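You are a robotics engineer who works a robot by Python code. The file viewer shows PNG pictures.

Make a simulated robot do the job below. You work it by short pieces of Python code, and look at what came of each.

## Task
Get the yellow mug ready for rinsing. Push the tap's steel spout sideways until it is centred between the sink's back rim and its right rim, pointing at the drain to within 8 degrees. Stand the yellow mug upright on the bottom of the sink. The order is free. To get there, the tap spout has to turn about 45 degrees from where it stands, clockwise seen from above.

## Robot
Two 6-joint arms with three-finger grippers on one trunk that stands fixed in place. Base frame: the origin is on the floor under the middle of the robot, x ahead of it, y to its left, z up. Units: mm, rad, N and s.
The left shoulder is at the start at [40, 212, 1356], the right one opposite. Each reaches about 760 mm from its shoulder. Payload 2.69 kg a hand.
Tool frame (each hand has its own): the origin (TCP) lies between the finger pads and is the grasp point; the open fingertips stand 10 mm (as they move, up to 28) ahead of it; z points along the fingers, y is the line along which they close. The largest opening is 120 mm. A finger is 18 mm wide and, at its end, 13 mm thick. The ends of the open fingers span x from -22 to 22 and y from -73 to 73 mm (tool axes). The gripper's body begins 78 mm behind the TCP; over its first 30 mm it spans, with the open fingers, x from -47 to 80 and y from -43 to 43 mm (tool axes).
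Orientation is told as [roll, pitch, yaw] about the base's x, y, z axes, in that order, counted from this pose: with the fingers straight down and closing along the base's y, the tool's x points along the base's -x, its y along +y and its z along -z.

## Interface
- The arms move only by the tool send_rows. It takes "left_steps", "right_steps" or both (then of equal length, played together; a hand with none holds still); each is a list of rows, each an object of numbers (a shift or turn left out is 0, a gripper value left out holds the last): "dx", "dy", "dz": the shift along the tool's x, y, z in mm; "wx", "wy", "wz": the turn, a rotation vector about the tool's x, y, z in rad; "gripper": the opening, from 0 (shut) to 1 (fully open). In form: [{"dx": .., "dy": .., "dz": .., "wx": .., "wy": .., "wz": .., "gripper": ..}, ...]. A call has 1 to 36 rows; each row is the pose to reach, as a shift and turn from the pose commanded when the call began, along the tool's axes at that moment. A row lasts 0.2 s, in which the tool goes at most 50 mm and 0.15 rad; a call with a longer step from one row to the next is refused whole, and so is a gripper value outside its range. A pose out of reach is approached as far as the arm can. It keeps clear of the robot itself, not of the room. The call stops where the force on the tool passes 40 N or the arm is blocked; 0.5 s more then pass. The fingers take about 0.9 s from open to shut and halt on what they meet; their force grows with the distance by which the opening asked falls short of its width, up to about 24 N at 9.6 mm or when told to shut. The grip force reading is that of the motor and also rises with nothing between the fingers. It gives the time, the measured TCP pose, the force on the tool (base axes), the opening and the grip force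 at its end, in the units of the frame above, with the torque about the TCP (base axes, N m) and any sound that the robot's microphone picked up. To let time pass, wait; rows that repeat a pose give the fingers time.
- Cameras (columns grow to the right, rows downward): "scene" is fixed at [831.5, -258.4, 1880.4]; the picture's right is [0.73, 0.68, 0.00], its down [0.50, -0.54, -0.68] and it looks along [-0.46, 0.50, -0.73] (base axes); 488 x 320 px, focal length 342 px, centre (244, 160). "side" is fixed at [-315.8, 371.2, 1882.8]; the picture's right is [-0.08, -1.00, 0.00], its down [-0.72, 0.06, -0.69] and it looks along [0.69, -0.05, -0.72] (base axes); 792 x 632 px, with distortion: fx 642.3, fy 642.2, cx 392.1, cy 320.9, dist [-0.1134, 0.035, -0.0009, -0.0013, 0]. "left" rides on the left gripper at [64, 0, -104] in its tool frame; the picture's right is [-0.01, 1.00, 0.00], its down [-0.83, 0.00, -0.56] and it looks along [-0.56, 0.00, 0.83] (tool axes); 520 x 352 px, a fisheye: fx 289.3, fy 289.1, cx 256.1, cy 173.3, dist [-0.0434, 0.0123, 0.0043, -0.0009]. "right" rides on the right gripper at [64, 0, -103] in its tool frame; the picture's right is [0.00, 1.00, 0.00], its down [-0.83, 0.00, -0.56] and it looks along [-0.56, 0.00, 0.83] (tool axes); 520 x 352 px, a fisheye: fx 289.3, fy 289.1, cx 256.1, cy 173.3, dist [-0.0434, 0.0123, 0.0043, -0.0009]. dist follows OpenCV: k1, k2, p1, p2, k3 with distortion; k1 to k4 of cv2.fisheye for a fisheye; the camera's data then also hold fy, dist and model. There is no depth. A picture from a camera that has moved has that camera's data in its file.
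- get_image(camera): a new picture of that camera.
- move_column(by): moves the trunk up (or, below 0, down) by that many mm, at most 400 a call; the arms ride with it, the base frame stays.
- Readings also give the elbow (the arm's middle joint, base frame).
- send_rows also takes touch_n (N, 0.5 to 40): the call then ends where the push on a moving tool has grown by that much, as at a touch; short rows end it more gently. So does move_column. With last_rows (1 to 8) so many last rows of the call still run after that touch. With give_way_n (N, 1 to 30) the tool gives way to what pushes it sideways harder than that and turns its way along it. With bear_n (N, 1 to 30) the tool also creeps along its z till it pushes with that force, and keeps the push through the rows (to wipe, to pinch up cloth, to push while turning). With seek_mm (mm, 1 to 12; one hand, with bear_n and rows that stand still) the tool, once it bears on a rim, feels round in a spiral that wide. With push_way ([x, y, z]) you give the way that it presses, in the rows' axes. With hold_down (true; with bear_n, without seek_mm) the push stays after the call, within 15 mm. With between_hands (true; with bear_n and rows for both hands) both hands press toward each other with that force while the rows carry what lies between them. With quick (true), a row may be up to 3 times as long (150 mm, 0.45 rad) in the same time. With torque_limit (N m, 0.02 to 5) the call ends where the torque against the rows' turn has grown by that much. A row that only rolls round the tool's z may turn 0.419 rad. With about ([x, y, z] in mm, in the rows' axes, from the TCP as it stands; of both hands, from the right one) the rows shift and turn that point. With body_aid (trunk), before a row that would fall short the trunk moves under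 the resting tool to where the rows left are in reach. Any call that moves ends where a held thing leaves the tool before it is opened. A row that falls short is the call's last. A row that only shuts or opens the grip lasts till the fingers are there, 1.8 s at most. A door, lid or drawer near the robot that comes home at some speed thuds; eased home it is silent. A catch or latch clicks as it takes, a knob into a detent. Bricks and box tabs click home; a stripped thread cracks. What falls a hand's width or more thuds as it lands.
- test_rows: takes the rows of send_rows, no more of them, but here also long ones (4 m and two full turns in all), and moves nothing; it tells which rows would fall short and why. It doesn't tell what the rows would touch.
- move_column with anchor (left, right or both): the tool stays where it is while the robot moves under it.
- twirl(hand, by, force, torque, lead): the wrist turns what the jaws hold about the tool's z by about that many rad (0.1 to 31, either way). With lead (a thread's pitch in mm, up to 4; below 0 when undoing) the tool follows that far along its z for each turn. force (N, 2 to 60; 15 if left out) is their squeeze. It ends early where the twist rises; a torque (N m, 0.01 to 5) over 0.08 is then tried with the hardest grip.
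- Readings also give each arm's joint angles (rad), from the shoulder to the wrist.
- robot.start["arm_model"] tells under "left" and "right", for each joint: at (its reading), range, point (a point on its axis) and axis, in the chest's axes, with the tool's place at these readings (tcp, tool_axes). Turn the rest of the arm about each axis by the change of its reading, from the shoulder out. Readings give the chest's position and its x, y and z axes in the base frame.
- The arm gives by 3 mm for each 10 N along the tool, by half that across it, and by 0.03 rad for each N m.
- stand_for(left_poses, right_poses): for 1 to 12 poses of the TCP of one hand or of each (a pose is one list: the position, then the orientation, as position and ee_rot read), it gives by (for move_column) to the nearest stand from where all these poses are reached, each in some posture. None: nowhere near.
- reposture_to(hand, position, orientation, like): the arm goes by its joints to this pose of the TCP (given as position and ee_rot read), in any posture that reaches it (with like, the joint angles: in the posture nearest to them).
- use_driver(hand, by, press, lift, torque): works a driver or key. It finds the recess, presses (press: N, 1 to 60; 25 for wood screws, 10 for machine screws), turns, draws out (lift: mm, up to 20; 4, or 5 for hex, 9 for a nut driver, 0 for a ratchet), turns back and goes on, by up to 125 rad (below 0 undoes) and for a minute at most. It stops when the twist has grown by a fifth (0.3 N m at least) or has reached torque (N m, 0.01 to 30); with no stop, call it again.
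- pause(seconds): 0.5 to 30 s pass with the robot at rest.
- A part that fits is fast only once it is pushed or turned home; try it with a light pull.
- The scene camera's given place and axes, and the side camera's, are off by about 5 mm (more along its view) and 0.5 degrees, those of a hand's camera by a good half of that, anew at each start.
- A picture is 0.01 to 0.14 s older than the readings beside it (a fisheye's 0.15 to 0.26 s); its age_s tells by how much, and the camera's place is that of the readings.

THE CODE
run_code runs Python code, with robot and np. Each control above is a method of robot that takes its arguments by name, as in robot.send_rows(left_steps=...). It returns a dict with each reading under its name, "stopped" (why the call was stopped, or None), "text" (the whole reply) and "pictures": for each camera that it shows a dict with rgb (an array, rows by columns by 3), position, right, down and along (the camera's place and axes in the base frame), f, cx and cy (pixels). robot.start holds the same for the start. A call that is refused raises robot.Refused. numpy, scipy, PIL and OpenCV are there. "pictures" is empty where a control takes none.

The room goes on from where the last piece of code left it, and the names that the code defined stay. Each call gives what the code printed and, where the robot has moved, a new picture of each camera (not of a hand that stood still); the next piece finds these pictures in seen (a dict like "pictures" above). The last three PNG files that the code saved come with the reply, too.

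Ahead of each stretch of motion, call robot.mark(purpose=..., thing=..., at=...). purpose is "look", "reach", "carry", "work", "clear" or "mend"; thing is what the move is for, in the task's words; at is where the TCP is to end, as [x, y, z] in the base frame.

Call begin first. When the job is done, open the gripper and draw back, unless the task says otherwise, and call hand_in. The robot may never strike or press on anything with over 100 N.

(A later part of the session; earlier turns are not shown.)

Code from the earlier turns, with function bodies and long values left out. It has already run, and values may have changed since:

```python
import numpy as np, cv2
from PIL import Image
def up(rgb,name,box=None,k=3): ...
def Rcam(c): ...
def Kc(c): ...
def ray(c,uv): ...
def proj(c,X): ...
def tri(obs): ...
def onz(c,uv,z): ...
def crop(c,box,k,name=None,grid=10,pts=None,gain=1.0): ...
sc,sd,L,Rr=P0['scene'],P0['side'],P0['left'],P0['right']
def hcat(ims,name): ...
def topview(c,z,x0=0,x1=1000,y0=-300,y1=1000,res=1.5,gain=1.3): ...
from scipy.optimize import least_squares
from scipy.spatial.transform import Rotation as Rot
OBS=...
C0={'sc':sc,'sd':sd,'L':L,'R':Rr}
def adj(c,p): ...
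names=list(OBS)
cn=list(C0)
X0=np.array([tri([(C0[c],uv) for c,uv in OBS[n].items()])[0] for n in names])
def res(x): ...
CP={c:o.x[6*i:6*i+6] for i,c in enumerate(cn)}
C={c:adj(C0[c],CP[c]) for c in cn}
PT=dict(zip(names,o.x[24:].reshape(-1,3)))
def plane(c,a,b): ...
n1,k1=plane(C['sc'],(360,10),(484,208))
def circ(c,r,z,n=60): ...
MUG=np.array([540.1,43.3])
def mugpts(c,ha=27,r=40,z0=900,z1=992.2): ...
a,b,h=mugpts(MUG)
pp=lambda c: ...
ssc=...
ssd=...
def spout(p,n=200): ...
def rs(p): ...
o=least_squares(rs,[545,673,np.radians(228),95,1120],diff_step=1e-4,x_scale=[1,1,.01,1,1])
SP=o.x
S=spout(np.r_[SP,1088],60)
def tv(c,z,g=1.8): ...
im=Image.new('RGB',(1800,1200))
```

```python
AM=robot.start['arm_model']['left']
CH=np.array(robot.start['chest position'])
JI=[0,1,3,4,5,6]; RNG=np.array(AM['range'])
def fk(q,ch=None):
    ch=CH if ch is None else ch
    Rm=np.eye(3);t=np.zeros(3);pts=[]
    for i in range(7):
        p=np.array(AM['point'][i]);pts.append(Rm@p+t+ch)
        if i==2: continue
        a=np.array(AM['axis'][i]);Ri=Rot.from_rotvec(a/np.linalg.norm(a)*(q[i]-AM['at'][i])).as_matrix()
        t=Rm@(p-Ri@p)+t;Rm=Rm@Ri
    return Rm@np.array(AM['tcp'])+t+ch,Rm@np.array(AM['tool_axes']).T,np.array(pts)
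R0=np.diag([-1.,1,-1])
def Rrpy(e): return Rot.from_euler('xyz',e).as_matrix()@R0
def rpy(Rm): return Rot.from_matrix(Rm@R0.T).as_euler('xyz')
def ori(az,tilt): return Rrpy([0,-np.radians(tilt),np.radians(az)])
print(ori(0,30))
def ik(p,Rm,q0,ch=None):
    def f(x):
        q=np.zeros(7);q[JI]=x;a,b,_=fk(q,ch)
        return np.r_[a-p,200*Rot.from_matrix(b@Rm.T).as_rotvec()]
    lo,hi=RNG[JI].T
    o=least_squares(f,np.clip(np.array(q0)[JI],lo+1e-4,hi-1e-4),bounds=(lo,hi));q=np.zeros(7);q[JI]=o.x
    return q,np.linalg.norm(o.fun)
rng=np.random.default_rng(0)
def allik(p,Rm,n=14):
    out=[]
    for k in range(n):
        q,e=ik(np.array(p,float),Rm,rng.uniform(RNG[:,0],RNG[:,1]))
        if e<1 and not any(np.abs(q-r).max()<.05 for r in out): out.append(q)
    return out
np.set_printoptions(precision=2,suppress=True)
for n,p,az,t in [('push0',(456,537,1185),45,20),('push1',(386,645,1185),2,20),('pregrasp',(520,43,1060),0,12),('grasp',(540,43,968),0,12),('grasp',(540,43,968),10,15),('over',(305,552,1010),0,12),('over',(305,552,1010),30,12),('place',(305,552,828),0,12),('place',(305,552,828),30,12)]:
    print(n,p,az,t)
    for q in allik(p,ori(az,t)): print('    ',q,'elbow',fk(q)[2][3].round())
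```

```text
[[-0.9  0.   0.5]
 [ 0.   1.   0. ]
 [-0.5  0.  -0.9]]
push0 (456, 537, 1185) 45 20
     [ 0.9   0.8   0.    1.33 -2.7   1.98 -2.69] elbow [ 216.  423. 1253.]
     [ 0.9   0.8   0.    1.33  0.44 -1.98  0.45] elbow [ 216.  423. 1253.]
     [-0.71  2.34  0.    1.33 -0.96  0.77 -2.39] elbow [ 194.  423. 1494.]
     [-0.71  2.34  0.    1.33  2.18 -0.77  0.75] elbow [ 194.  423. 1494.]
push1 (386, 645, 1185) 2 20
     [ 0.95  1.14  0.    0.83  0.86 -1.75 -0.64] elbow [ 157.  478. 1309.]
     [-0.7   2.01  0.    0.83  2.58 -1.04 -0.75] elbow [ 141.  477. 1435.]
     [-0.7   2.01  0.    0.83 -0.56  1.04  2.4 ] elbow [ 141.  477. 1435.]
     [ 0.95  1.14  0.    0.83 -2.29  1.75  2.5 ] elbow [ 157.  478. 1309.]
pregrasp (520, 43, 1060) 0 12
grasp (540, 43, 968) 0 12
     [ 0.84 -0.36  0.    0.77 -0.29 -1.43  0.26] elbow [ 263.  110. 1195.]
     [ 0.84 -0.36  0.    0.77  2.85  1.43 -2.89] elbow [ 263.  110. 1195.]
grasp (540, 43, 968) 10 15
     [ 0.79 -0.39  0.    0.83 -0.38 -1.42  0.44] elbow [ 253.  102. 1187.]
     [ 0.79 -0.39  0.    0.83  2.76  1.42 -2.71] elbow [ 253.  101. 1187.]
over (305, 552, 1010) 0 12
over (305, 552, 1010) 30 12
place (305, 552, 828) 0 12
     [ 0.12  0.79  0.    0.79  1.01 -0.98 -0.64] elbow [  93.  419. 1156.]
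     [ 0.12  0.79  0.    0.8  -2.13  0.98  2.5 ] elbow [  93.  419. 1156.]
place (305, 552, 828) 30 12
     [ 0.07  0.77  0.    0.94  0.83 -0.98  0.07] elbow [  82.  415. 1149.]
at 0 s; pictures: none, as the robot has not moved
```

```python
AX=np.array([544.2,673.0])
def pushpose(ang,lat,r=162,z=1189,tilt=22,back=0):
    # ang: spout direction (deg), lat: TCP's distance behind the spout's plane
    a=np.radians(ang); e=np.array([np.cos(a),np.sin(a),0]); t=np.array([np.sin(a),-np.cos(a),0])
    Rm=ori(ang-180,tilt)
    return np.r_[AX,z]+r*e-lat*t-back*Rm[:,2],Rm
q=np.array(robot.start['left_joint angles'])
for ang,lat in [(228.5,45),(228.5,27),(215,27),(200,27),(181.5,27)]:
    p,Rm=pushpose(ang,lat); q,e=ik(p,Rm,q); print(ang,p,q,round(e,1),fk(q)[2][3].round())
qp=q
qd=np.array([.9,-.3,0,.9,-.3,-1.5,.3])
for p,az,t in [((490,150,1100),0,12),((500,110,1090),-5,12),((520,60,1050),-5,12),((530,45,1020),-5,12),((540,43,968),-5,12),((535,50,1015),0,12),((480,200,1030),20,12),((400,380,1030),50,12),((345,510,1020),75,12),((328,562,990),80,12),((325,565,900),80,12),((325,565,826),80,12),((325,565,826),60,12),((328,562,990),60,12)]:
    qd,e=ik(np.array(p,float),ori(az,t),qd); print(p,az,t,qd,round(e,1),fk(qd)[2][3].round())
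def jpath(qa,qb,n=11):
    pa,pb=fk(qa)[0],fk(qb)[0]; u=(pb-pa)/np.linalg.norm(pb-pa)
    for s_ in np.linspace(0,1,n):
        qq=qa+(qb-qa)*s_; p,Rm,pts=fk(qq)
        print('  %.1f'%s_,p.round(),'z',Rm[:,2],'off',round(np.linalg.norm(np.cross(p-pa,u))),'elb',pts[3].round(),'wr',pts[5].round())
for pa,az in [((380,560,1230),0),((400,470,1220),0),((430,440,1200),0)]:
    qa,e=ik(np.array(pa,float),ori(az,18),qp); qb,e2=ik(np.array([490,150,1100.]),ori(0,12),[.9,-.3,0,.9,-.3,-1.5,.3]); print(pa,qa,e,qb,e2); jpath(qa,qb)
```

```text
228.5 [ 470.56  521.85 1189.  ] [-0.74  2.41  0.    1.35  2.17 -0.74  0.9 ] 0.0 [ 208.  407. 1501.]
228.5 [ 457.08  533.78 1189.  ] [-0.69  2.35  0.    1.38  2.09 -0.75  0.91] 0.0 [ 193.  420. 1499.]
215 [ 426.98  557.96 1189.  ] [-0.51  2.13  0.    1.44  1.94 -0.8   0.62] 0.0 [ 141.  460. 1480.]
200 [ 401.2   592.22 1189.  ] [-0.36  1.93  0.    1.33  1.94 -0.93  0.14] 0.0 [ 102.  486. 1445.]
181.5 [ 382.96  641.77 1189.  ] [-0.57  1.95  0.    0.92  2.45 -1.02 -0.69] 0.0 [ 122.  484. 1434.]
(490, 150, 1100) 0 12 [ 0.7  -0.24  0.    1.6  -0.28 -2.01 -0.03] 27.4 [ 244.  142. 1157.]
(500, 110, 1090) -5 12 [ 0.75 -0.3   0.    1.49 -0.28 -2.01 -0.05] 9.4 [ 251.  124. 1172.]
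(520, 60, 1050) -5 12 [ 0.78 -0.38  0.    1.23 -0.31 -1.82  0.05] 0.0 [ 252.  103. 1184.]
(530, 45, 1020) -5 12 [ 0.8  -0.38  0.    1.05 -0.3  -1.67  0.1 ] 0.0 [ 255.  102. 1188.]
(540, 43, 968) -5 12 [ 0.83 -0.35  0.    0.78 -0.27 -1.44  0.16] 0.0 [ 263.  112. 1193.]
(535, 50, 1015) 0 12 [ 0.82 -0.37  0.    1.   -0.3  -1.64  0.2 ] 0.0 [ 258.  105. 1191.]
(480, 200, 1030) 20 12 [ 0.59 -0.09  0.    1.59 -0.17 -1.99  0.31] 0.0 [ 226.  186. 1131.]
(400, 380, 1030) 50 12 [ 0.36  0.55  0.    1.82  0.43 -2.01  0.93] 4.1 [ 154.  365. 1134.]
(345, 510, 1020) 75 12 [ 0.17  0.98  0.    1.63  0.78 -1.73  1.32] 0.0 [  95.  455. 1202.]
(328, 562, 990) 80 12 [ 0.12  1.03  0.    1.42  0.82 -1.55  1.26] 0.0 [  86.  462. 1211.]
(325, 565, 900) 80 12 [ 0.17  0.82  0.    1.13  0.63 -1.34  1.11] 0.0 [ 101.  427. 1166.]
(325, 565, 826) 80 12 [ 0.35  0.67  0.    0.67  0.5  -1.06  0.92] 0.0 [ 144.  393. 1151.]
(325, 565, 826) 60 12 [ 0.27  0.7   0.    0.74  0.61 -1.01  0.56] 0.0 [ 127.  400. 1149.]
(328, 562, 990) 60 12 [ 0.02  1.1   0.    1.45  0.93 -1.42  0.96] 0.0 [  71.  473. 1226.]
(380, 560, 1230) [-0.15  1.91  0.    1.36  2.   -1.18 -0.21] 2.4089369437939216e-13 [ 0.7  -0.24  0.    1.6  -0.28 -2.01 -0.03] 27.410618842862757
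  0.0 [ 380.  560. 1230.] z [ 0.31 -0.   -0.95] off 0 elb [  83.  488. 1450.] wr [ 312.  560. 1440.]
  0.1 [ 359.  570. 1172.] z [ 0.27 -0.01 -0.96] off 62 elb [  70.  503. 1392.] wr [ 300.  573. 1385.]
  0.2 [ 351.  563. 1115.] z [ 0.23 -0.03 -0.97] off 116 elb [  68.  504. 1332.] wr [ 300.  568. 1329.]
  0.3 [ 356.  541. 1063.] z [ 0.21 -0.03 -0.98] off 158 elb [  77.  491. 1273.] wr [ 310.  548. 1278.]
  0.4 [ 372.  505. 1020.] z [ 0.19 -0.03 -0.98] off 184 elb [  94.  466. 1220.] wr [ 330.  513. 1236.]
  0.5 [397. 459. 991.] z [ 0.19 -0.03 -0.98] off 195 elb [ 120.  429. 1176.] wr [ 355.  465. 1207.]
  0.6 [427. 403. 978.] z [ 0.2  -0.01 -0.98] off 187 elb [ 149.  382. 1144.] wr [ 383.  407. 1194.]
  0.7 [457. 341. 981.] z [ 0.22 -0.   -0.98] off 163 elb [ 180.  327. 1126.] wr [ 410.  341. 1197.]
  0.8 [ 483.  276. 1002.] z [ 0.24  0.01 -0.97] off 122 elb [ 209.  267. 1123.] wr [ 430.  273. 1216.]
  0.9 [ 499.  210. 1037.] z [ 0.26  0.03 -0.96] off 67 elb [ 231.  204. 1134.] wr [ 441.  204. 1250.]
  1.0 [ 503.  145. 1085.] z [ 0.29  0.03 -0.96] off 0 elb [ 244.  142. 1157.] wr [ 440.  137. 1296.]
(400, 470, 1220) [-0.23  2.05  0.    1.69  1.98 -0.98  0.13] 3.029132501644368e-13 [ 0.7  -0.24  0.    1.6  -0.28 -2.01 -0.03] 27.410618842862757
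  0.0 [ 400.  470. 1220.] z [ 0.31 -0.   -0.95] off 0 elb [  98.  471. 1484.] wr [ 332.  470. 1430.]
  0.1 [ 388.  498. 1187.] z [ 0.33  0.01 -0.95] off 42 elb [  78.  495. 1427.] wr [ 316.  496. 1395.]
  0.2 [ 384.  512. 1146.] z [ 0.34  0.02 -0.94] off 85 elb [  68.  505. 1364.] wr [ 308.  507. 1354.]
  0.3 [ 388.  510. 1104.] z [ 0.35  0.03 -0.94] off 123 elb [  71.  499. 1299.] wr [ 311.  503. 1311.]
  0.4 [ 402.  493. 1065.] z [ 0.36  0.04 -0.93] off 152 elb [  85.  477. 1240.] wr [ 324.  484. 1271.]
  0.5 [ 423.  460. 1033.] z [ 0.36  0.05 -0.93] off 169 elb [ 109.  442. 1189.] wr [ 344.  449. 1239.]
  0.6 [ 447.  414. 1013.] z [ 0.35  0.05 -0.94] off 170 elb [ 140.  395. 1150.] wr [ 370.  402. 1219.]
  0.7 [ 472.  356. 1008.] z [ 0.34  0.05 -0.94] off 153 elb [ 173.  339. 1128.] wr [ 397.  344. 1215.]
  0.8 [ 493.  289. 1018.] z [ 0.32  0.05 -0.94] off 119 elb [ 204.  275. 1122.] wr [ 421.  278. 1226.]
  0.9 [ 504.  218. 1044.] z [ 0.31  0.04 -0.95] off 67 elb [ 229.  208. 1132.] wr [ 437.  208. 1254.]
  1.0 [ 503.  145. 1085.] z [ 0.29  0.03 -0.96] off 0 elb [ 244.  142. 1157.] wr [ 440.  137. 1296.]
(430, 440, 1200) [-0.44  2.25  0.    1.68  2.16 -0.75  0.13] 3.4371493388691843e-13 [ 0.7  -0.24  0.    1.6  -0.28 -2.01 -0.03] 27.410618842862757
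  0.0 [ 430.  440. 1200.] z [ 0.31 -0.   -0.95] off 0 elb [ 145.  439. 1513.] wr [ 362.  440. 1410.]
  0.1 [ 405.  482. 1179.] z [ 0.32  0.01 -0.95] off 38 elb [ 106.  478. 1465.] wr [ 334.  480. 1388.]
  0.2 [ 388.  508. 1146.] z [ 0.34  0.02 -0.94] off 82 elb [  79.  500. 1404.] wr [ 314.  504. 1353.]
  0.3 [ 382.  517. 1104.] z [ 0.35  0.03 -0.94] off 124 elb [  66.  504. 1336.] wr [ 305.  510. 1311.]
  0.4 [ 387.  508. 1061.] z [ 0.35  0.04 -0.93] off 158 elb [  69.  490. 1267.] wr [ 309.  498. 1267.]
  0.5 [ 405.  479. 1025.] z [ 0.35  0.05 -0.93] off 180 elb [  87.  459. 1206.] wr [ 326.  468. 1230.]
  0.6 [ 430.  434. 1000.] z [ 0.35  0.06 -0.94] off 185 elb [ 118.  413. 1157.] wr [ 353.  421. 1206.]
  0.7 [459. 373. 992.] z [ 0.34  0.06 -0.94] off 170 elb [ 155.  354. 1127.] wr [ 384.  361. 1199.]
  0.8 [ 486.  302. 1004.] z [ 0.33  0.05 -0.94] off 133 elb [ 193.  286. 1117.] wr [ 414.  290. 1212.]
  0.9 [ 502.  224. 1036.] z [ 0.31  0.04 -0.95] off 76 elb [ 224.  214. 1128.] wr [ 435.  214. 1245.]
  1.0 [ 503.  145. 1085.] z [ 0.29  0.03 -0.96] off 0 elb [ 244.  142. 1157.] wr [ 440.  137. 1296.]
at 0 s; pictures: none, as the robot has not moved
```

```python
def jstat(qa,qb,n=31):
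    pa,pb=fk(qa)[0],fk(qb)[0]; u=(pb-pa)/np.linalg.norm(pb-pa)
    P=np.array([fk(qa+(qb-qa)*s_)[0] for s_ in np.linspace(0,1,n)])
    i=P[:,2].argmin()
    return 'low',P[i].round(),'sink',round(min(pa[2],pb[2])-P[i,2]),'off',round(np.linalg.norm(np.cross(P-pa,u),axis=1).max()),'ymax',P[:,1].max().round()
for pa,az,t in [((380,540,1240),0,22),((400,470,1240),0,20),((400,450,1280),0,20),((420,430,1250),0,22)]:
    qa,e=ik(np.array(pa,float),ori(az,t),qp)
    for pb,az2,t2 in [((528,50,1040),-3,12),((525,60,1055),-3,14),((520,100,1060),0,15),((470,330,1080),10,22),((420,480,1130),0,20)]:
        qb,e2=ik(np.array(pb,float),ori(az2,t2),[.9,-.3,0,.9,-.3,-1.5,.3]); print(pa,pb,round(e,1),round(e2,1),qb,jstat(qa,qb))
def rows_from(p0,Rc,poses,grip=None):
    out=[]
    for i,(p,Rm) in enumerate(poses):
        d=Rc.T@(np.array(p)-p0); w=Rot.from_matrix(Rc.T@Rm).as_rotvec()
        r=dict(dx=float(d[0]),dy=float(d[1]),dz=float(d[2]),wx=float(w[0]),wy=float(w[1]),wz=float(w[2]))
        if grip is not None and grip[i] is not None: r['gripper']=float(grip[i])
        out.append(r)
    return out
p0=np.array(robot.start['left_position']);Rc=Rrpy(robot.start['left_ee_rot'])
poses=[pushpose(228.5,60,back=70),pushpose(228.5,45)]+[pushpose(a,27) for a in (228.5,215,200,181.5)]+[(np.array([400,470,1240.]),ori(0,20))]
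print(robot.test_rows(left_steps=rows_from(p0,Rc,poses))['text'])
qa,e=ik(np.array([400,470,1240.]),ori(0,20),qp); qb,e2=ik(np.array([525,60,1055.]),ori(-3,14),[.9,-.3,0,.9,-.3,-1.5,.3])
poses2=poses+[fk(qa+(qb-qa)*s_)[:2] for s_ in np.linspace(0,1,21)[1:]]
print(robot.test_rows(left_steps=rows_from(p0,Rc,poses2))['text'])
```

```text
(380, 540, 1240) (528, 50, 1040) 0.0 0.0 [ 0.81 -0.39  0.    1.12 -0.31 -1.75  0.12] ('low', array([511., 295., 965.]), 'sink', 75, 'off', 192, 'ymax', np.float64(556.0))
(380, 540, 1240) (525, 60, 1055) 0.0 0.0 [ 0.78 -0.39  0.    1.25 -0.33 -1.8   0.07] ('low', array([502., 319., 976.]), 'sink', 79, 'off', 186, 'ymax', np.float64(551.0))
(380, 540, 1240) (520, 100, 1060) 0.0 0.0 [ 0.73 -0.31  0.    1.39 -0.29 -1.87  0.06] ('low', array([499., 312., 991.]), 'sink', 69, 'off', 171, 'ymax', np.float64(548.0))
(380, 540, 1240) (470, 330, 1080) 0.0 0.0 [ 0.52  0.41  0.    1.83  0.37 -1.95  0.25] ('low', array([ 446.,  395., 1071.]), 'sink', 9, 'off', 78, 'ymax', np.float64(540.0))
(380, 540, 1240) (420, 480, 1130) 0.0 0.0 [ 0.43  1.07  0.    1.63  1.08 -1.68  0.06] ('low', array([ 420.,  480., 1130.]), 'sink', 0, 'off', 24, 'ymax', np.float64(540.0))
(400, 470, 1240) (528, 50, 1040) 0.0 0.0 [ 0.81 -0.39  0.    1.12 -0.31 -1.75  0.12] ('low', array([512., 301., 958.]), 'sink', 82, 'off', 218, 'ymax', np.float64(541.0))
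(400, 470, 1240) (525, 60, 1055) 0.0 0.0 [ 0.78 -0.39  0.    1.25 -0.33 -1.8   0.07] ('low', array([502., 328., 971.]), 'sink', 84, 'off', 210, 'ymax', np.float64(531.0))
(400, 470, 1240) (520, 100, 1060) 0.0 0.0 [ 0.73 -0.31  0.    1.39 -0.29 -1.87  0.06] ('low', array([499., 318., 988.]), 'sink', 72, 'off', 193, 'ymax', np.float64(523.0))
(400, 470, 1240) (470, 330, 1080) 0.0 0.0 [ 0.52  0.41  0.    1.83  0.37 -1.95  0.25] ('low', array([ 446.,  393., 1071.]), 'sink', 9, 'off', 98, 'ymax', np.float64(495.0))
(400, 470, 1240) (420, 480, 1130) 0.0 0.0 [ 0.43  1.07  0.    1.63  1.08 -1.68  0.06] ('low', array([ 420.,  480., 1130.]), 'sink', 0, 'off', 44, 'ymax', np.float64(511.0))
(400, 450, 1280) (528, 50, 1040) 0.0 0.0 [ 0.81 -0.39  0.    1.12 -0.31 -1.75  0.12] ('low', array([514., 313., 966.]), 'sink', 74, 'off', 239, 'ymax', np.float64(543.0))
(400, 450, 1280) (525, 60, 1055) 0.0 0.0 [ 0.78 -0.39  0.    1.25 -0.33 -1.8   0.07] ('low', array([511., 311., 979.]), 'sink', 76, 'off', 230, 'ymax', np.float64(533.0))
(400, 450, 1280) (520, 100, 1060) 0.0 0.0 [ 0.73 -0.31  0.    1.39 -0.29 -1.87  0.06] ('low', array([501., 328., 996.]), 'sink', 64, 'off', 212, 'ymax', np.float64(524.0))
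(400, 450, 1280) (470, 330, 1080) 0.0 0.0 [ 0.52  0.41  0.    1.83  0.37 -1.95  0.25] ('low', array([ 456.,  372., 1076.]), 'sink', 4, 'off', 111, 'ymax', np.float64(492.0))
(400, 450, 1280) (420, 480, 1130) 0.0 0.0 [ 0.43  1.07  0.    1.63  1.08 -1.68  0.06] ('low', array([ 420.,  480., 1130.]), 'sink', 0, 'off', 52, 'ymax', np.float64(511.0))
(420, 430, 1250) (528, 50, 1040) 0.0 0.0 [ 0.81 -0.39  0.    1.12 -0.31 -1.75  0.12] ('low', array([514., 322., 961.]), 'sink', 79, 'off', 235, 'ymax', np.float64(542.0))
(420, 430, 1250) (525, 60, 1055) 0.0 0.0 [ 0.78 -0.39  0.    1.25 -0.33 -1.8   0.07] ('low', array([512., 319., 974.]), 'sink', 81, 'off', 225, 'ymax', np.float64(529.0))
(420, 430, 1250) (520, 100, 1060) 0.0 0.0 [ 0.73 -0.31  0.    1.39 -0.29 -1.87  0.06] ('low', array([501., 335., 991.]), 'sink', 69, 'off', 207, 'ymax', np.float64(519.0))
(420, 430, 1250) (470, 330, 1080) 0.0 0.0 [ 0.52  0.41  0.    1.83  0.37 -1.95  0.25] ('low', array([ 452.,  386., 1074.]), 'sink', 6, 'off', 112, 'ymax', np.float64(484.0))
(420, 430, 1250) (420, 480, 1130) 0.0 0.0 [ 0.43  1.07  0.    1.63  1.08 -1.68  0.06] ('low', array([ 420.,  480., 1130.]), 'sink', 0, 'off', 58, 'ymax', np.float64(509.0))
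every row is in reach
left hand would fall short: row 27 (row 27: the arm would meet the robot's body; short by 36.0 mm and 0.035 rad; no clear posture reaches the last pose from here; it does with the tool turned by [-0.262, 0.017, -0.07] rad about the base axes; with body_aid the robot looks for a place from which the rows are in reach)
at 0 s; pictures: scene, side
```

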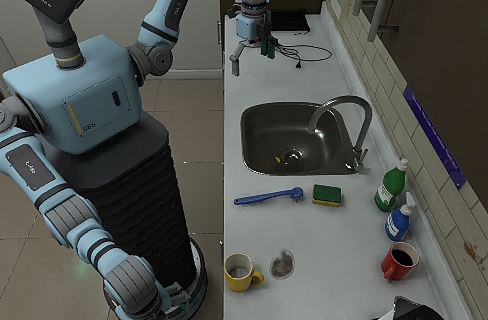

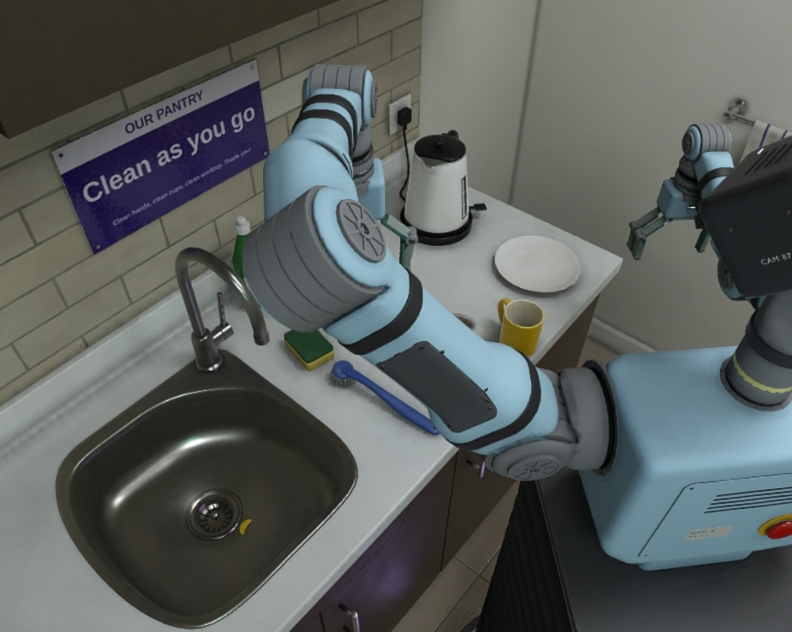

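```python
chain=[fk(qa+(qb-qa)*s_)[:2] for s_ in np.linspace(0,.85,12)]
def probe(ps,pre=chain):
    r=robot.test_rows(left_steps=rows_from(p0,Rc,pre+ps)); return r['text']
for p,az,t in [((540,43,967),-5,12),((540,43,967),-10,15),((540,43,967),-10,10),((540,43,967),-10,20),((540,43,967),0,12),((532,45,1020),-10,12),((532,45,1020),-10,18),((535,70,1025),-10,12),((535,100,1030),-10,12)]:
    qq,e=ik(np.array(p,float),ori(az,t),qb)
    print(p,az,t,qq,round(e,1),'\n   ',probe([(np.array(p,float),ori(az,t))]))
g=lambda p,az,t: list(map(float,p))+list(map(float,rpy(ori(az,t))))
print(robot.stand_for(left_poses=[g((540,43,967),-5,12),g((532,45,1020),-5,12)])['text'])
print(robot.stand_for(left_poses=[g((540,43,967),-5,12),g((532,45,1020),-5,12),g((325,565,826),80,12),g((335,550,1000),80,12)])['text'])
```

```text
(540, 43, 967) -5 12 [ 0.83 -0.35  0.    0.78 -0.26 -1.43  0.16] 0.0 
    left hand would fall short: row 13 (row 13: the arm would meet the robot's body; short by 23.0 mm and 0.035 rad; the last pose is in reach with the trunk moved by -400.0 mm; with body_aid the robot looks for a place from which the rows are in reach)
(540, 43, 967) -10 15 [ 0.76 -0.35  0.    0.9  -0.26 -1.43  0.04] 0.0 
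    left hand would fall short: row 13 (row 13: the arm would meet the robot's body; short by 32.0 mm and 0.052 rad; no clear posture reaches the last pose from here; it does with the tool turned by [-0.419, -0.297, -0.087] rad about the base axes; with body_aid the robot looks for a place from which the rows are in reach)
(540, 43, 967) -10 10 [ 0.88 -0.33  0.    0.69 -0.22 -1.43  0.08] 0.0 
    every row is in reach
(540, 43, 967) -10 20 [ 0.67 -0.36  0.    1.05 -0.29 -1.39  0.01] 0.0 
    left hand would fall short: row 13 (row 13: the arm would meet the robot's body; short by 49.0 mm and 0.087 rad; no clear posture reaches the last pose from here; it does with the tool turned by [-0.244, 0.035, -0.087] rad about the base axes; with body_aid the robot looks for a place from which the rows are in reach)
(540, 43, 967) 0 12 [ 0.84 -0.35  0.    0.76 -0.29 -1.43  0.26] 0.0 
    left hand would fall short: row 13 (row 13: the arm would meet the robot's body; short by 29.0 mm and 0.017 rad; the last pose is in reach with the trunk moved by -400.0 mm; with body_aid the robot looks for a place from which the rows are in reach)
(532, 45, 1020) -10 12 [ 0.81 -0.37  0.    1.04 -0.27 -1.67  0.02] 0.0 
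    left hand would fall short: row 13 (row 13: the arm would meet the robot's body; short by 33.0 mm and 0.052 rad; no clear posture reaches the last pose from here; it does with the tool turned by [-0.244, 0.052, -0.052] rad about the base axes; with body_aid the robot looks for a place from which the rows are in reach)
(532, 45, 1020) -10 18 [ 0.7  -0.39  0.    1.21 -0.31 -1.62 -0.03] 0.0 
    left hand would fall short: row 13 (row 13: the arm would meet the robot's body; short by 50.0 mm and 0.087 rad; no clear posture reaches the last pose from here; it does with the tool turned by [-0.244, 0.035, -0.087] rad about the base axes; with body_aid the robot looks for a place from which the rows are in reach)
(535, 70, 1025) -10 12 [ 0.8  -0.32  0.    1.1  -0.23 -1.71 -0.02] 0.0 
    every row is in reach
(535, 100, 1030) -10 12 [ 0.79 -0.25  0.    1.17 -0.18 -1.76 -0.06] 0.0 
    every row is in reach
by: None
by: None
at 0 s; pictures: scene, side
```

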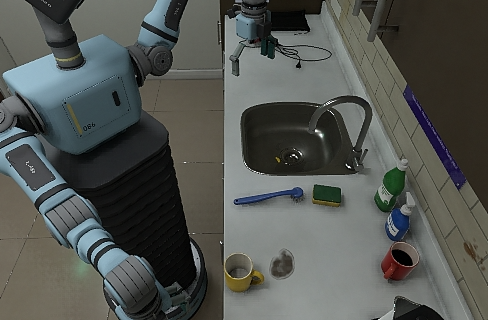

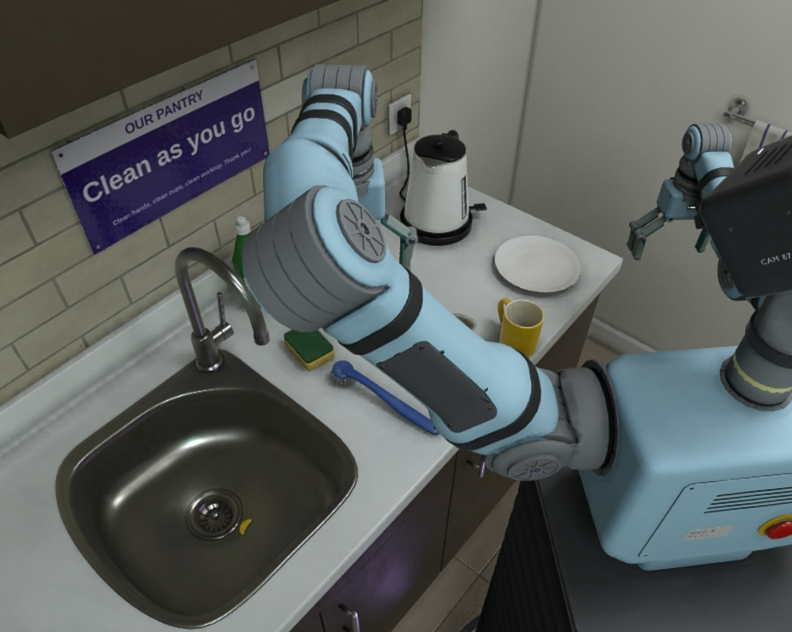

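```python
def ok(ps,pre=chain):
    t=probe(ps,pre)
    if t.startswith('every'): return 'ok'
    import re
    m=re.search(r'row \d+: ([^;]*); short by ([\d.]+)',t); return (m.group(1)[-12:]+' '+m.group(2)) if m else t[:80]
for t in (4,6,7,8,9,10):
    print('tilt',t)
    for p in [(540,43,967),(540,37,967),(546,43,967),(534,43,967),(540,43,985),(540,46,1005),(540,55,1020),(538,75,1030)]:
        Rm=ori(-10,t); qq,e=ik(np.array(p,float),Rm,qb)
        print('   ',p,qq[[0,1,3,5]],round(e,1),ok([(np.array([535,100,1030.]),Rm),(np.array(p,float),Rm)]))
```

```text
tilt 4
    (540, 43, 967) [ 1.13 -0.31  0.21 -1.28] 3.6 is stretched 6.0
    (540, 37, 967) [ 1.13 -0.32  0.21 -1.27] 4.9 is stretched 10.0
    (546, 43, 967) [ 1.13 -0.31  0.21 -1.27] 7.3 is stretched 14.0
    (534, 43, 967) [ 1.1  -0.32  0.28 -1.33] 0.0 ok
    (540, 43, 985) [ 1.13 -0.32  0.28 -1.37] 0.0 ok
    (540, 46, 1005) [ 1.05 -0.32  0.53 -1.53] 0.0 ok
    (540, 55, 1020) [ 1.02 -0.31  0.65 -1.63] 0.0 ok
    (538, 75, 1030) [ 0.98 -0.28  0.8  -1.72] 0.0 ok
tilt 6
    (540, 43, 967) [ 1.05 -0.32  0.38 -1.34] 0.0 ok
    (540, 37, 967) [ 1.12 -0.33  0.22 -1.26] 0.0 ok
    (546, 43, 967) [ 1.13 -0.31  0.21 -1.25] 2.5 ok
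    (534, 43, 967) [ 0.96 -0.33  0.54 -1.43] 0.0 ok
    (540, 43, 985) [ 1.   -0.33  0.54 -1.47] 0.0 ok
    (540, 46, 1005) [ 0.98 -0.33  0.67 -1.57] 0.0 ok
    (540, 55, 1020) [ 0.97 -0.32  0.76 -1.65] 0.0 ok
    (538, 75, 1030) [ 0.93 -0.29  0.89 -1.73] 0.0 ok
tilt 7
    (540, 43, 967) [ 0.99 -0.32  0.49 -1.39] 0.0 ok
    (540, 37, 967) [ 1.01 -0.33  0.44 -1.36] 0.0 ok
    (546, 43, 967) [ 1.13 -0.31  0.21 -1.24] 0.0 ok
    (534, 43, 967) [ 0.93 -0.33  0.61 -1.45] 0.0 ok
    (540, 43, 985) [ 0.96 -0.33  0.62 -1.48] 0.0 ok
    (540, 46, 1005) [ 0.95 -0.33  0.72 -1.58] 0.0 ok
    (540, 55, 1020) [ 0.94 -0.32  0.81 -1.65] 0.0 ok
    (538, 75, 1030) [ 0.91 -0.29  0.93 -1.73] 0.0 ok
tilt 8
    (540, 43, 967) [ 0.95 -0.33  0.57 -1.41] 0.0 ok
    (540, 37, 967) [ 0.97 -0.34  0.53 -1.39] 0.0 ok
    (546, 43, 967) [ 1.02 -0.32  0.44 -1.34] 0.0 ok
    (534, 43, 967) [ 0.9  -0.33  0.67 -1.46] 0.0 ok
    (540, 43, 985) [ 0.93 -0.33  0.68 -1.5 ] 0.0 ok
    (540, 46, 1005) [ 0.93 -0.34  0.77 -1.58] 0.0 ok
    (540, 55, 1020) [ 0.92 -0.33  0.86 -1.66] 0.0 ok
    (538, 75, 1030) [ 0.89 -0.29  0.96 -1.73] 0.0 ok
tilt 9
    (540, 43, 967) [ 0.91 -0.33  0.64 -1.42] 0.0 ok
    (540, 37, 967) [ 0.93 -0.34  0.6  -1.4 ] 0.0 ok
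    (546, 43, 967) [ 0.97 -0.32  0.53 -1.37] 0.0 ok
    (534, 43, 967) [ 0.87 -0.34  0.72 -1.46] 0.0 robot's body 16.0
    (540, 43, 985) [ 0.9  -0.34  0.73 -1.5 ] 0.0 robot's body 3.0
    (540, 46, 1005) [ 0.9  -0.34  0.82 -1.59] 0.0 robot's body 4.0
    (540, 55, 1020) [ 0.9  -0.33  0.9  -1.66] 0.0 ok
    (538, 75, 1030) [ 0.87 -0.3   1.   -1.73] 0.0 ok
tilt 10
    (540, 43, 967) [ 0.88 -0.33  0.69 -1.43] 0.0 robot's body 7.0
    (540, 37, 967) [ 0.9  -0.34  0.66 -1.41] 0.0 robot's body 21.0
    (546, 43, 967) [ 0.93 -0.33  0.6  -1.38] 0.0 ok
    (534, 43, 967) [ 0.84 -0.34  0.77 -1.47] 0.0 robot's body 27.0
    (540, 43, 985) [ 0.88 -0.34  0.78 -1.51] 0.0 robot's body 15.0
    (540, 46, 1005) [ 0.88 -0.35  0.86 -1.59] 0.0 robot's body 13.0
    (540, 55, 1020) [ 0.87 -0.33  0.93 -1.66] 0.0 ok
    (538, 75, 1030) [ 0.85 -0.3   1.03 -1.73] 0.0 ok
at 0 s; pictures: scene, side
```

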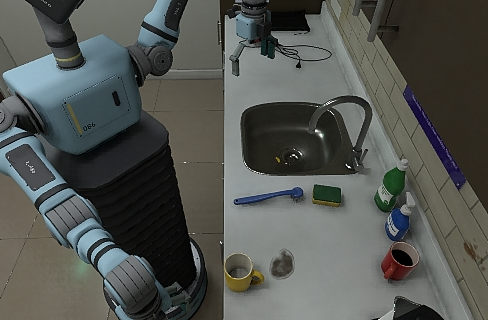

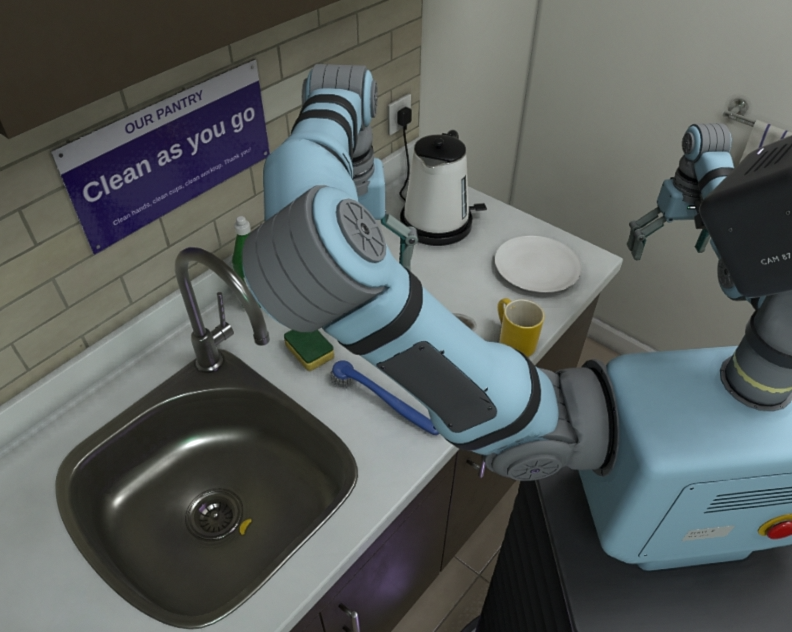

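```python
from scipy.interpolate import CubicSpline, PchipInterpolator
def path(way,vmax=38,wmax=0.11,ease=(1,1),acc=3):
    # way: list of (p, az, tilt); smooth curve, eased ends
    W=np.array([np.r_[p,a,t] for p,a,t in way],float)
    d=np.r_[0,np.cumsum(np.maximum(np.linalg.norm(np.diff(W[:,:3],axis=0),axis=1),1e-3))]
    f=PchipInterpolator(d,W,axis=0); S=f(np.linspace(0,d[-1],400))
    Rs=[ori(a,t) for a,t in S[:,3:]]
    c=np.array([max(np.linalg.norm(S[i+1,:3]-S[i,:3])/vmax,Rot.from_matrix(Rs[i].T@Rs[i+1]).magnitude()/wmax) for i in range(399)])
    c=np.r_[0,np.cumsum(c)]
    for n in range(2,80):
        k=np.arange(n)+.5; v=np.ones(n)
        if ease[0]: v=np.minimum(v,k/acc)
        if ease[1]: v=np.minimum(v,(n-k)/acc)
        if v.sum()>=c[-1]: break
    u=np.cumsum(v)/v.sum()*c[-1]
    Q=np.array([np.interp(u,c,S[:,j]) for j in range(5)]).T
    return [(x[:3],ori(x[3],x[4])) for x in Q]
def follow(poses,q,ch=None,every=1):
    for i,(p,Rm) in enumerate(poses):
        q,e=ik(p,Rm,q,ch)
        if i%every==0 or i==len(poses)-1 or e>1: print(i,p.round(),q[JI],round(e,1),'elb',fk(q,ch)[2][3].round())
    return q
def pw(ang,lat,back=0,tilt=22):
    p,Rm=pushpose(ang,lat,r=160.6,z=1191.4,tilt=tilt,back=6+back); return (p,ang-180,tilt)
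appr=path([(p0,0,0),(pw(228.5,55,back=75)[0]+[-12,-12,0],42,19),pw(228.5,46)])
q1=follow(appr,np.array(robot.start['left_joint angles']))
print(robot.test_rows(left_steps=rows_from(p0,Rc,appr))['text'])
print('carry')
carry=path([((540,43,967),-10,7),((540,58,1005),-10,7),((535,120,1028),-2,7),((495,290,1028),25,7),((410,440,1022),55,7),((335,535,990),70,7),((318,556,920),70,7),((318,556,840),70,7)])
follow(carry,qb,every=2)
for pb,az2,t2 in [((500,250,1060),-5,16),((510,220,1060),-5,15),((520,180,1060),-5,14),((490,280,1070),0,18)]:
    qa,e=ik(np.array([395,500,1215.]),ori(0,20),qp)
    qb2,e2=ik(np.array(pb,float),ori(az2,t2),[.9,-.3,0,.9,-.3,-1.5,.3]); print(pb,round(e,1),round(e2,1),qb2,jstat(qa,qb2))
```

```text
0 [ 282.  379. 1367.] [ 0.12  2.44  1.83  2.44 -1.49  0.18] 0.0 elb [  41.  401. 1584.]
1 [ 293.  384. 1364.] [ 0.09  2.44  1.8   2.43 -1.46  0.21] 0.0 elb [  47.  401. 1583.]
2 [ 312.  392. 1360.] [ 0.05  2.44  1.76  2.42 -1.41  0.27] 0.0 elb [  57.  402. 1582.]
3 [ 334.  403. 1353.] [-0.01  2.43  1.72  2.39 -1.34  0.34] 0.0 elb [  71.  402. 1580.]
4 [ 357.  415. 1343.] [-0.08  2.43  1.68  2.36 -1.27  0.42] 0.0 elb [  86.  402. 1578.]
5 [ 379.  428. 1331.] [-0.15  2.44  1.63  2.33 -1.2   0.5 ] 0.0 elb [ 102.  402. 1574.]
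6 [ 402.  442. 1316.] [-0.24  2.44  1.59  2.3  -1.12  0.59] 0.0 elb [ 120.  401. 1569.]
7 [ 423.  458. 1296.] [-0.33  2.44  1.54  2.26 -1.03  0.69] 0.0 elb [ 140.  400. 1561.]
8 [ 443.  477. 1272.] [-0.44  2.44  1.48  2.23 -0.95  0.77] 0.0 elb [ 162.  400. 1549.]
9 [ 458.  496. 1244.] [-0.55  2.44  1.43  2.2  -0.87  0.84] 0.0 elb [ 181.  402. 1533.]
10 [ 466.  510. 1218.] [-0.65  2.43  1.38  2.18 -0.8   0.88] 0.0 elb [ 196.  404. 1518.]
11 [ 470.  518. 1202.] [-0.7   2.42  1.36  2.17 -0.77  0.89] 0.0 elb [ 203.  405. 1509.]
12 [ 471.  521. 1197.] [-0.72  2.42  1.35  2.17 -0.75  0.9 ] 0.0 elb [ 206.  406. 1505.]
every row is in reach
carry
0 [540.  44. 973.] [ 0.97 -0.32  0.55 -0.19 -1.43  0.1 ] 0.0 elb [ 286.  118. 1225.]
2 [ 540.   70. 1014.] [ 0.91 -0.3   0.85 -0.19 -1.66  0.04] 0.0 elb [ 279.  126. 1209.]
4 [ 532.  142. 1028.] [ 0.84 -0.17  1.1  -0.13 -1.82  0.1 ] 0.0 elb [ 274.  163. 1185.]
6 [ 517.  216. 1028.] [ 0.77 -0.    1.26 -0.03 -1.91  0.21] 0.0 elb [ 264.  210. 1167.]
8 [ 496.  287. 1028.] [ 0.71  0.18  1.36  0.1  -1.96  0.37] 0.0 elb [ 249.  263. 1157.]
10 [ 467.  351. 1027.] [ 0.63  0.36  1.44  0.25 -1.98  0.56] 0.0 elb [ 225.  314. 1153.]
12 [ 430.  410. 1024.] [ 0.53  0.56  1.5   0.44 -1.95  0.78] 0.0 elb [ 189.  367. 1157.]
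14 [ 387.  471. 1017.] [ 0.38  0.78  1.51  0.66 -1.84  0.98] 0.0 elb [ 143.  419. 1176.]
16 [342. 527. 997.] [ 0.18  0.99  1.46  0.86 -1.63  1.11] 0.0 elb [  96.  456. 1204.]
18 [319. 555. 934.] [ 0.11  0.94  1.25  0.83 -1.42  0.98] 0.0 elb [  86.  448. 1189.]
20 [318. 556. 865.] [ 0.21  0.78  0.95  0.69 -1.25  0.81] 0.0 elb [ 111.  417. 1159.]
22 [318. 556. 840.] [ 0.28  0.72  0.78  0.65 -1.16  0.74] 0.0 elb [ 127.  406. 1154.]
(500, 250, 1060) 0.0 0.0 [ 0.64  0.14  0.    1.61  0.17 -1.97 -0.07] ('low', array([ 464.,  373., 1031.]), 'sink', 29, 'off', 120, 'ymax', np.float64(519.0))
(510, 220, 1060) 0.0 0.0 [ 0.69  0.04  0.    1.54  0.07 -1.97 -0.08] ('low', array([ 469.,  375., 1021.]), 'sink', 39, 'off', 132, 'ymax', np.float64(523.0))
(520, 180, 1060) 0.0 0.0 [ 0.73 -0.08  0.    1.46 -0.05 -1.94 -0.07] ('low', array([ 482.,  356., 1008.]), 'sink', 52, 'off', 149, 'ymax', np.float64(528.0))
(490, 280, 1070) 0.0 0.0 [ 0.61  0.24  0.    1.7   0.25 -1.99  0.03] ('low', array([ 454.,  386., 1046.]), 'sink', 24, 'off', 107, 'ymax', np.float64(514.0))
at 0 s; pictures: scene, side
```

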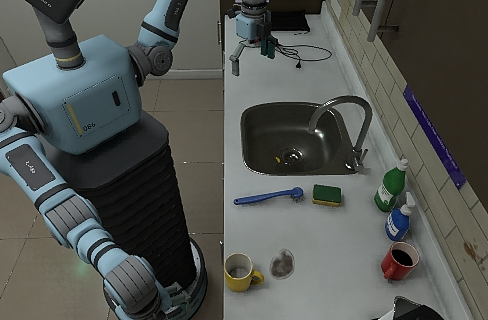

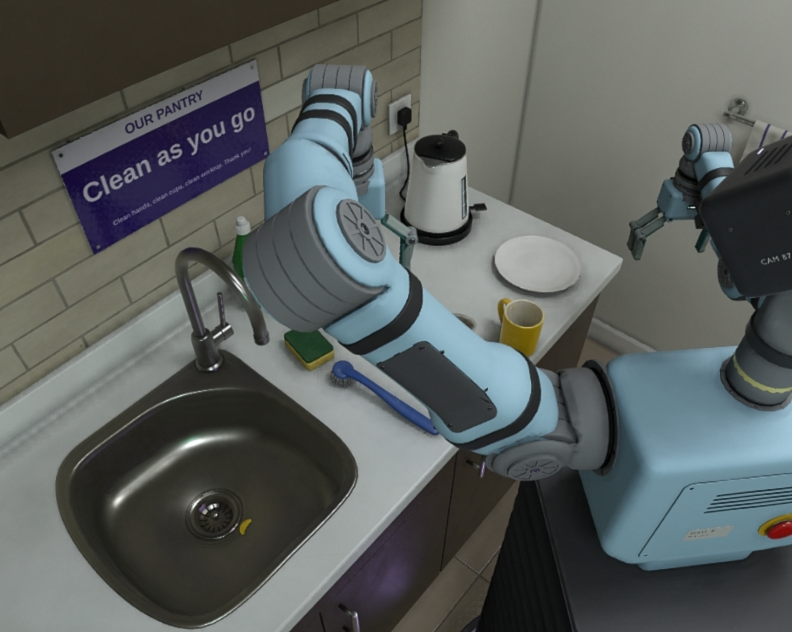

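```python
cmd=[p0.copy(),Rc.copy()]
last=None
def go(poses,grip=None,**kw):
    global last
    r=robot.send_rows(left_steps=rows_from(cmd[0],cmd[1],poses,grip),**kw); last=r
    if r['stopped']: cmd[:]=[np.array(r['left_position']),Rrpy(r['left_ee_rot'])]
    else: cmd[:]=[np.array(poses[-1][0],float),poses[-1][1]]
    print(r['text']); print('aim',poses[-1][0],rpy(poses[-1][1]).round(3).tolist())
    return r
robot.mark(purpose='reach',thing="the tap's steel spout",at=[float(v) for v in appr[-1][0]])
r=go(appr,[max(0,1-(i+1)/6) for i in range(len(appr))])
```

```text
time: 3.0
left_position: [470.3, 521.3, 1195.5]
left_ee_rot: [0.003, -0.386, 0.838]
left_wrist_force: [-0.4, 0.2, 0.2]
left_wrist_torque: [0.0, -0.06, -0.01]
left_finger_gap: 0.2
left_finger_force: 19.6
left_joint angles: [-0.717, 2.421, 0.0, 1.349, 2.171, -0.756, 0.894]
left_elbow: [205.2, 403.0, 1506.1]
right_position: [553.4, -211.3, 1135.6]
right_ee_rot: [0.0, 0.002, 0.0]
right_wrist_force: [-0.4, -0.4, 0.1]
right_wrist_torque: [-0.01, 0.0, 0.05]
right_finger_gap: 119.9
right_finger_force: 0.0
right_joint angles: [1.216, 0.0, 0.0, 0.791, 0.0, -2.009, 0.002]
right_elbow: [329.4, -212.7, 1280.2]
left joints allow a turn about the tool's z of: [3.84, -2.094]
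trunk travel left (down, up): [-483.0, 14.0]
chest position: [0.6, -0.2, 1357.8]
chest axes: [[1.0, 0.0, -0.0003], [0.0, 1.0, -0.0002], [0.0003, 0.0002, 1.0]]
aim [ 470.75  520.55 1196.96] [0.0, -0.384, 0.846]
at 3 s; pictures: scene, left, side
```

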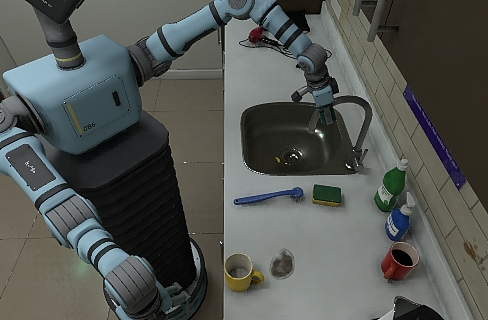

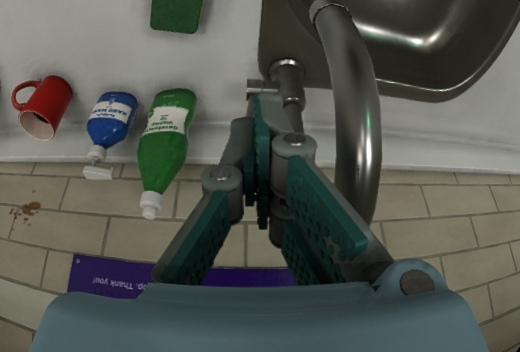

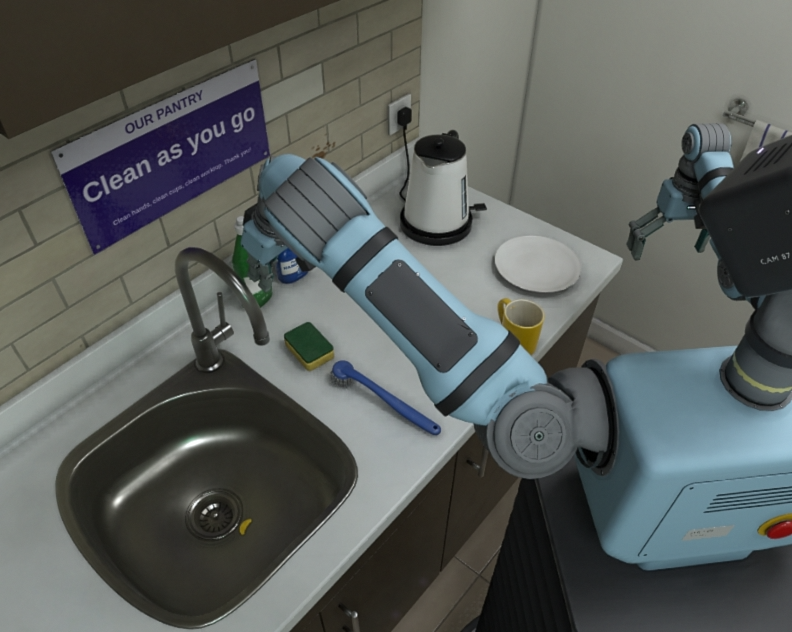

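```python
def fixcam(name,c,Rtool=None):
    if name=='scene': return adj(c,CP['sc'])
    if name=='side': return adj(c,CP['sd'])
    # hand camera: carry the fitted error along with the tool
    T=Rcam(c).T@Rcam(L); p=CP['L']; return adj(c,np.r_[T@p[:3],T@p[3:]])
V={k:fixcam(k,v) for k,v in seen.items() if k!='right'}
S=spout(np.r_[SP,1088],60)
pt=np.array(last['left_position']);Rt=Rrpy(last['left_ee_rot'])
F=np.array([pt+Rt@np.array([x,y,z]) for x in(-22,22) for y in (13,) for z in(-20,-10,0,10,20,28)])
T=np.array([pt])
crop(V['left'],(200,0,440,300),4,'a.png',grid=20,gain=1.4,pts=[('red',proj(V['left'],S)),('yellow',proj(V['left'],F)),('cyan',proj(V['left'],T)),('lime',proj(V['left'],[PT['lever'],PT['green'],PT['red'],PT['sp3'],PT['sp4']]))])
hcat([crop(V['scene'],(285,60,385,180),8,gain=1.4,pts=[('red',proj(V['scene'],S)),('yellow',proj(V['scene'],F)),('cyan',proj(V['scene'],T))]),crop(V['side'],(165,200,315,380),6,gain=1.4,pts=[('red',proj(V['side'],S)),('yellow',proj(V['side'],F)),('cyan',proj(V['side'],T))])],'b.png')
```

```text
at 3 s; pictures: a.png, b.png
```

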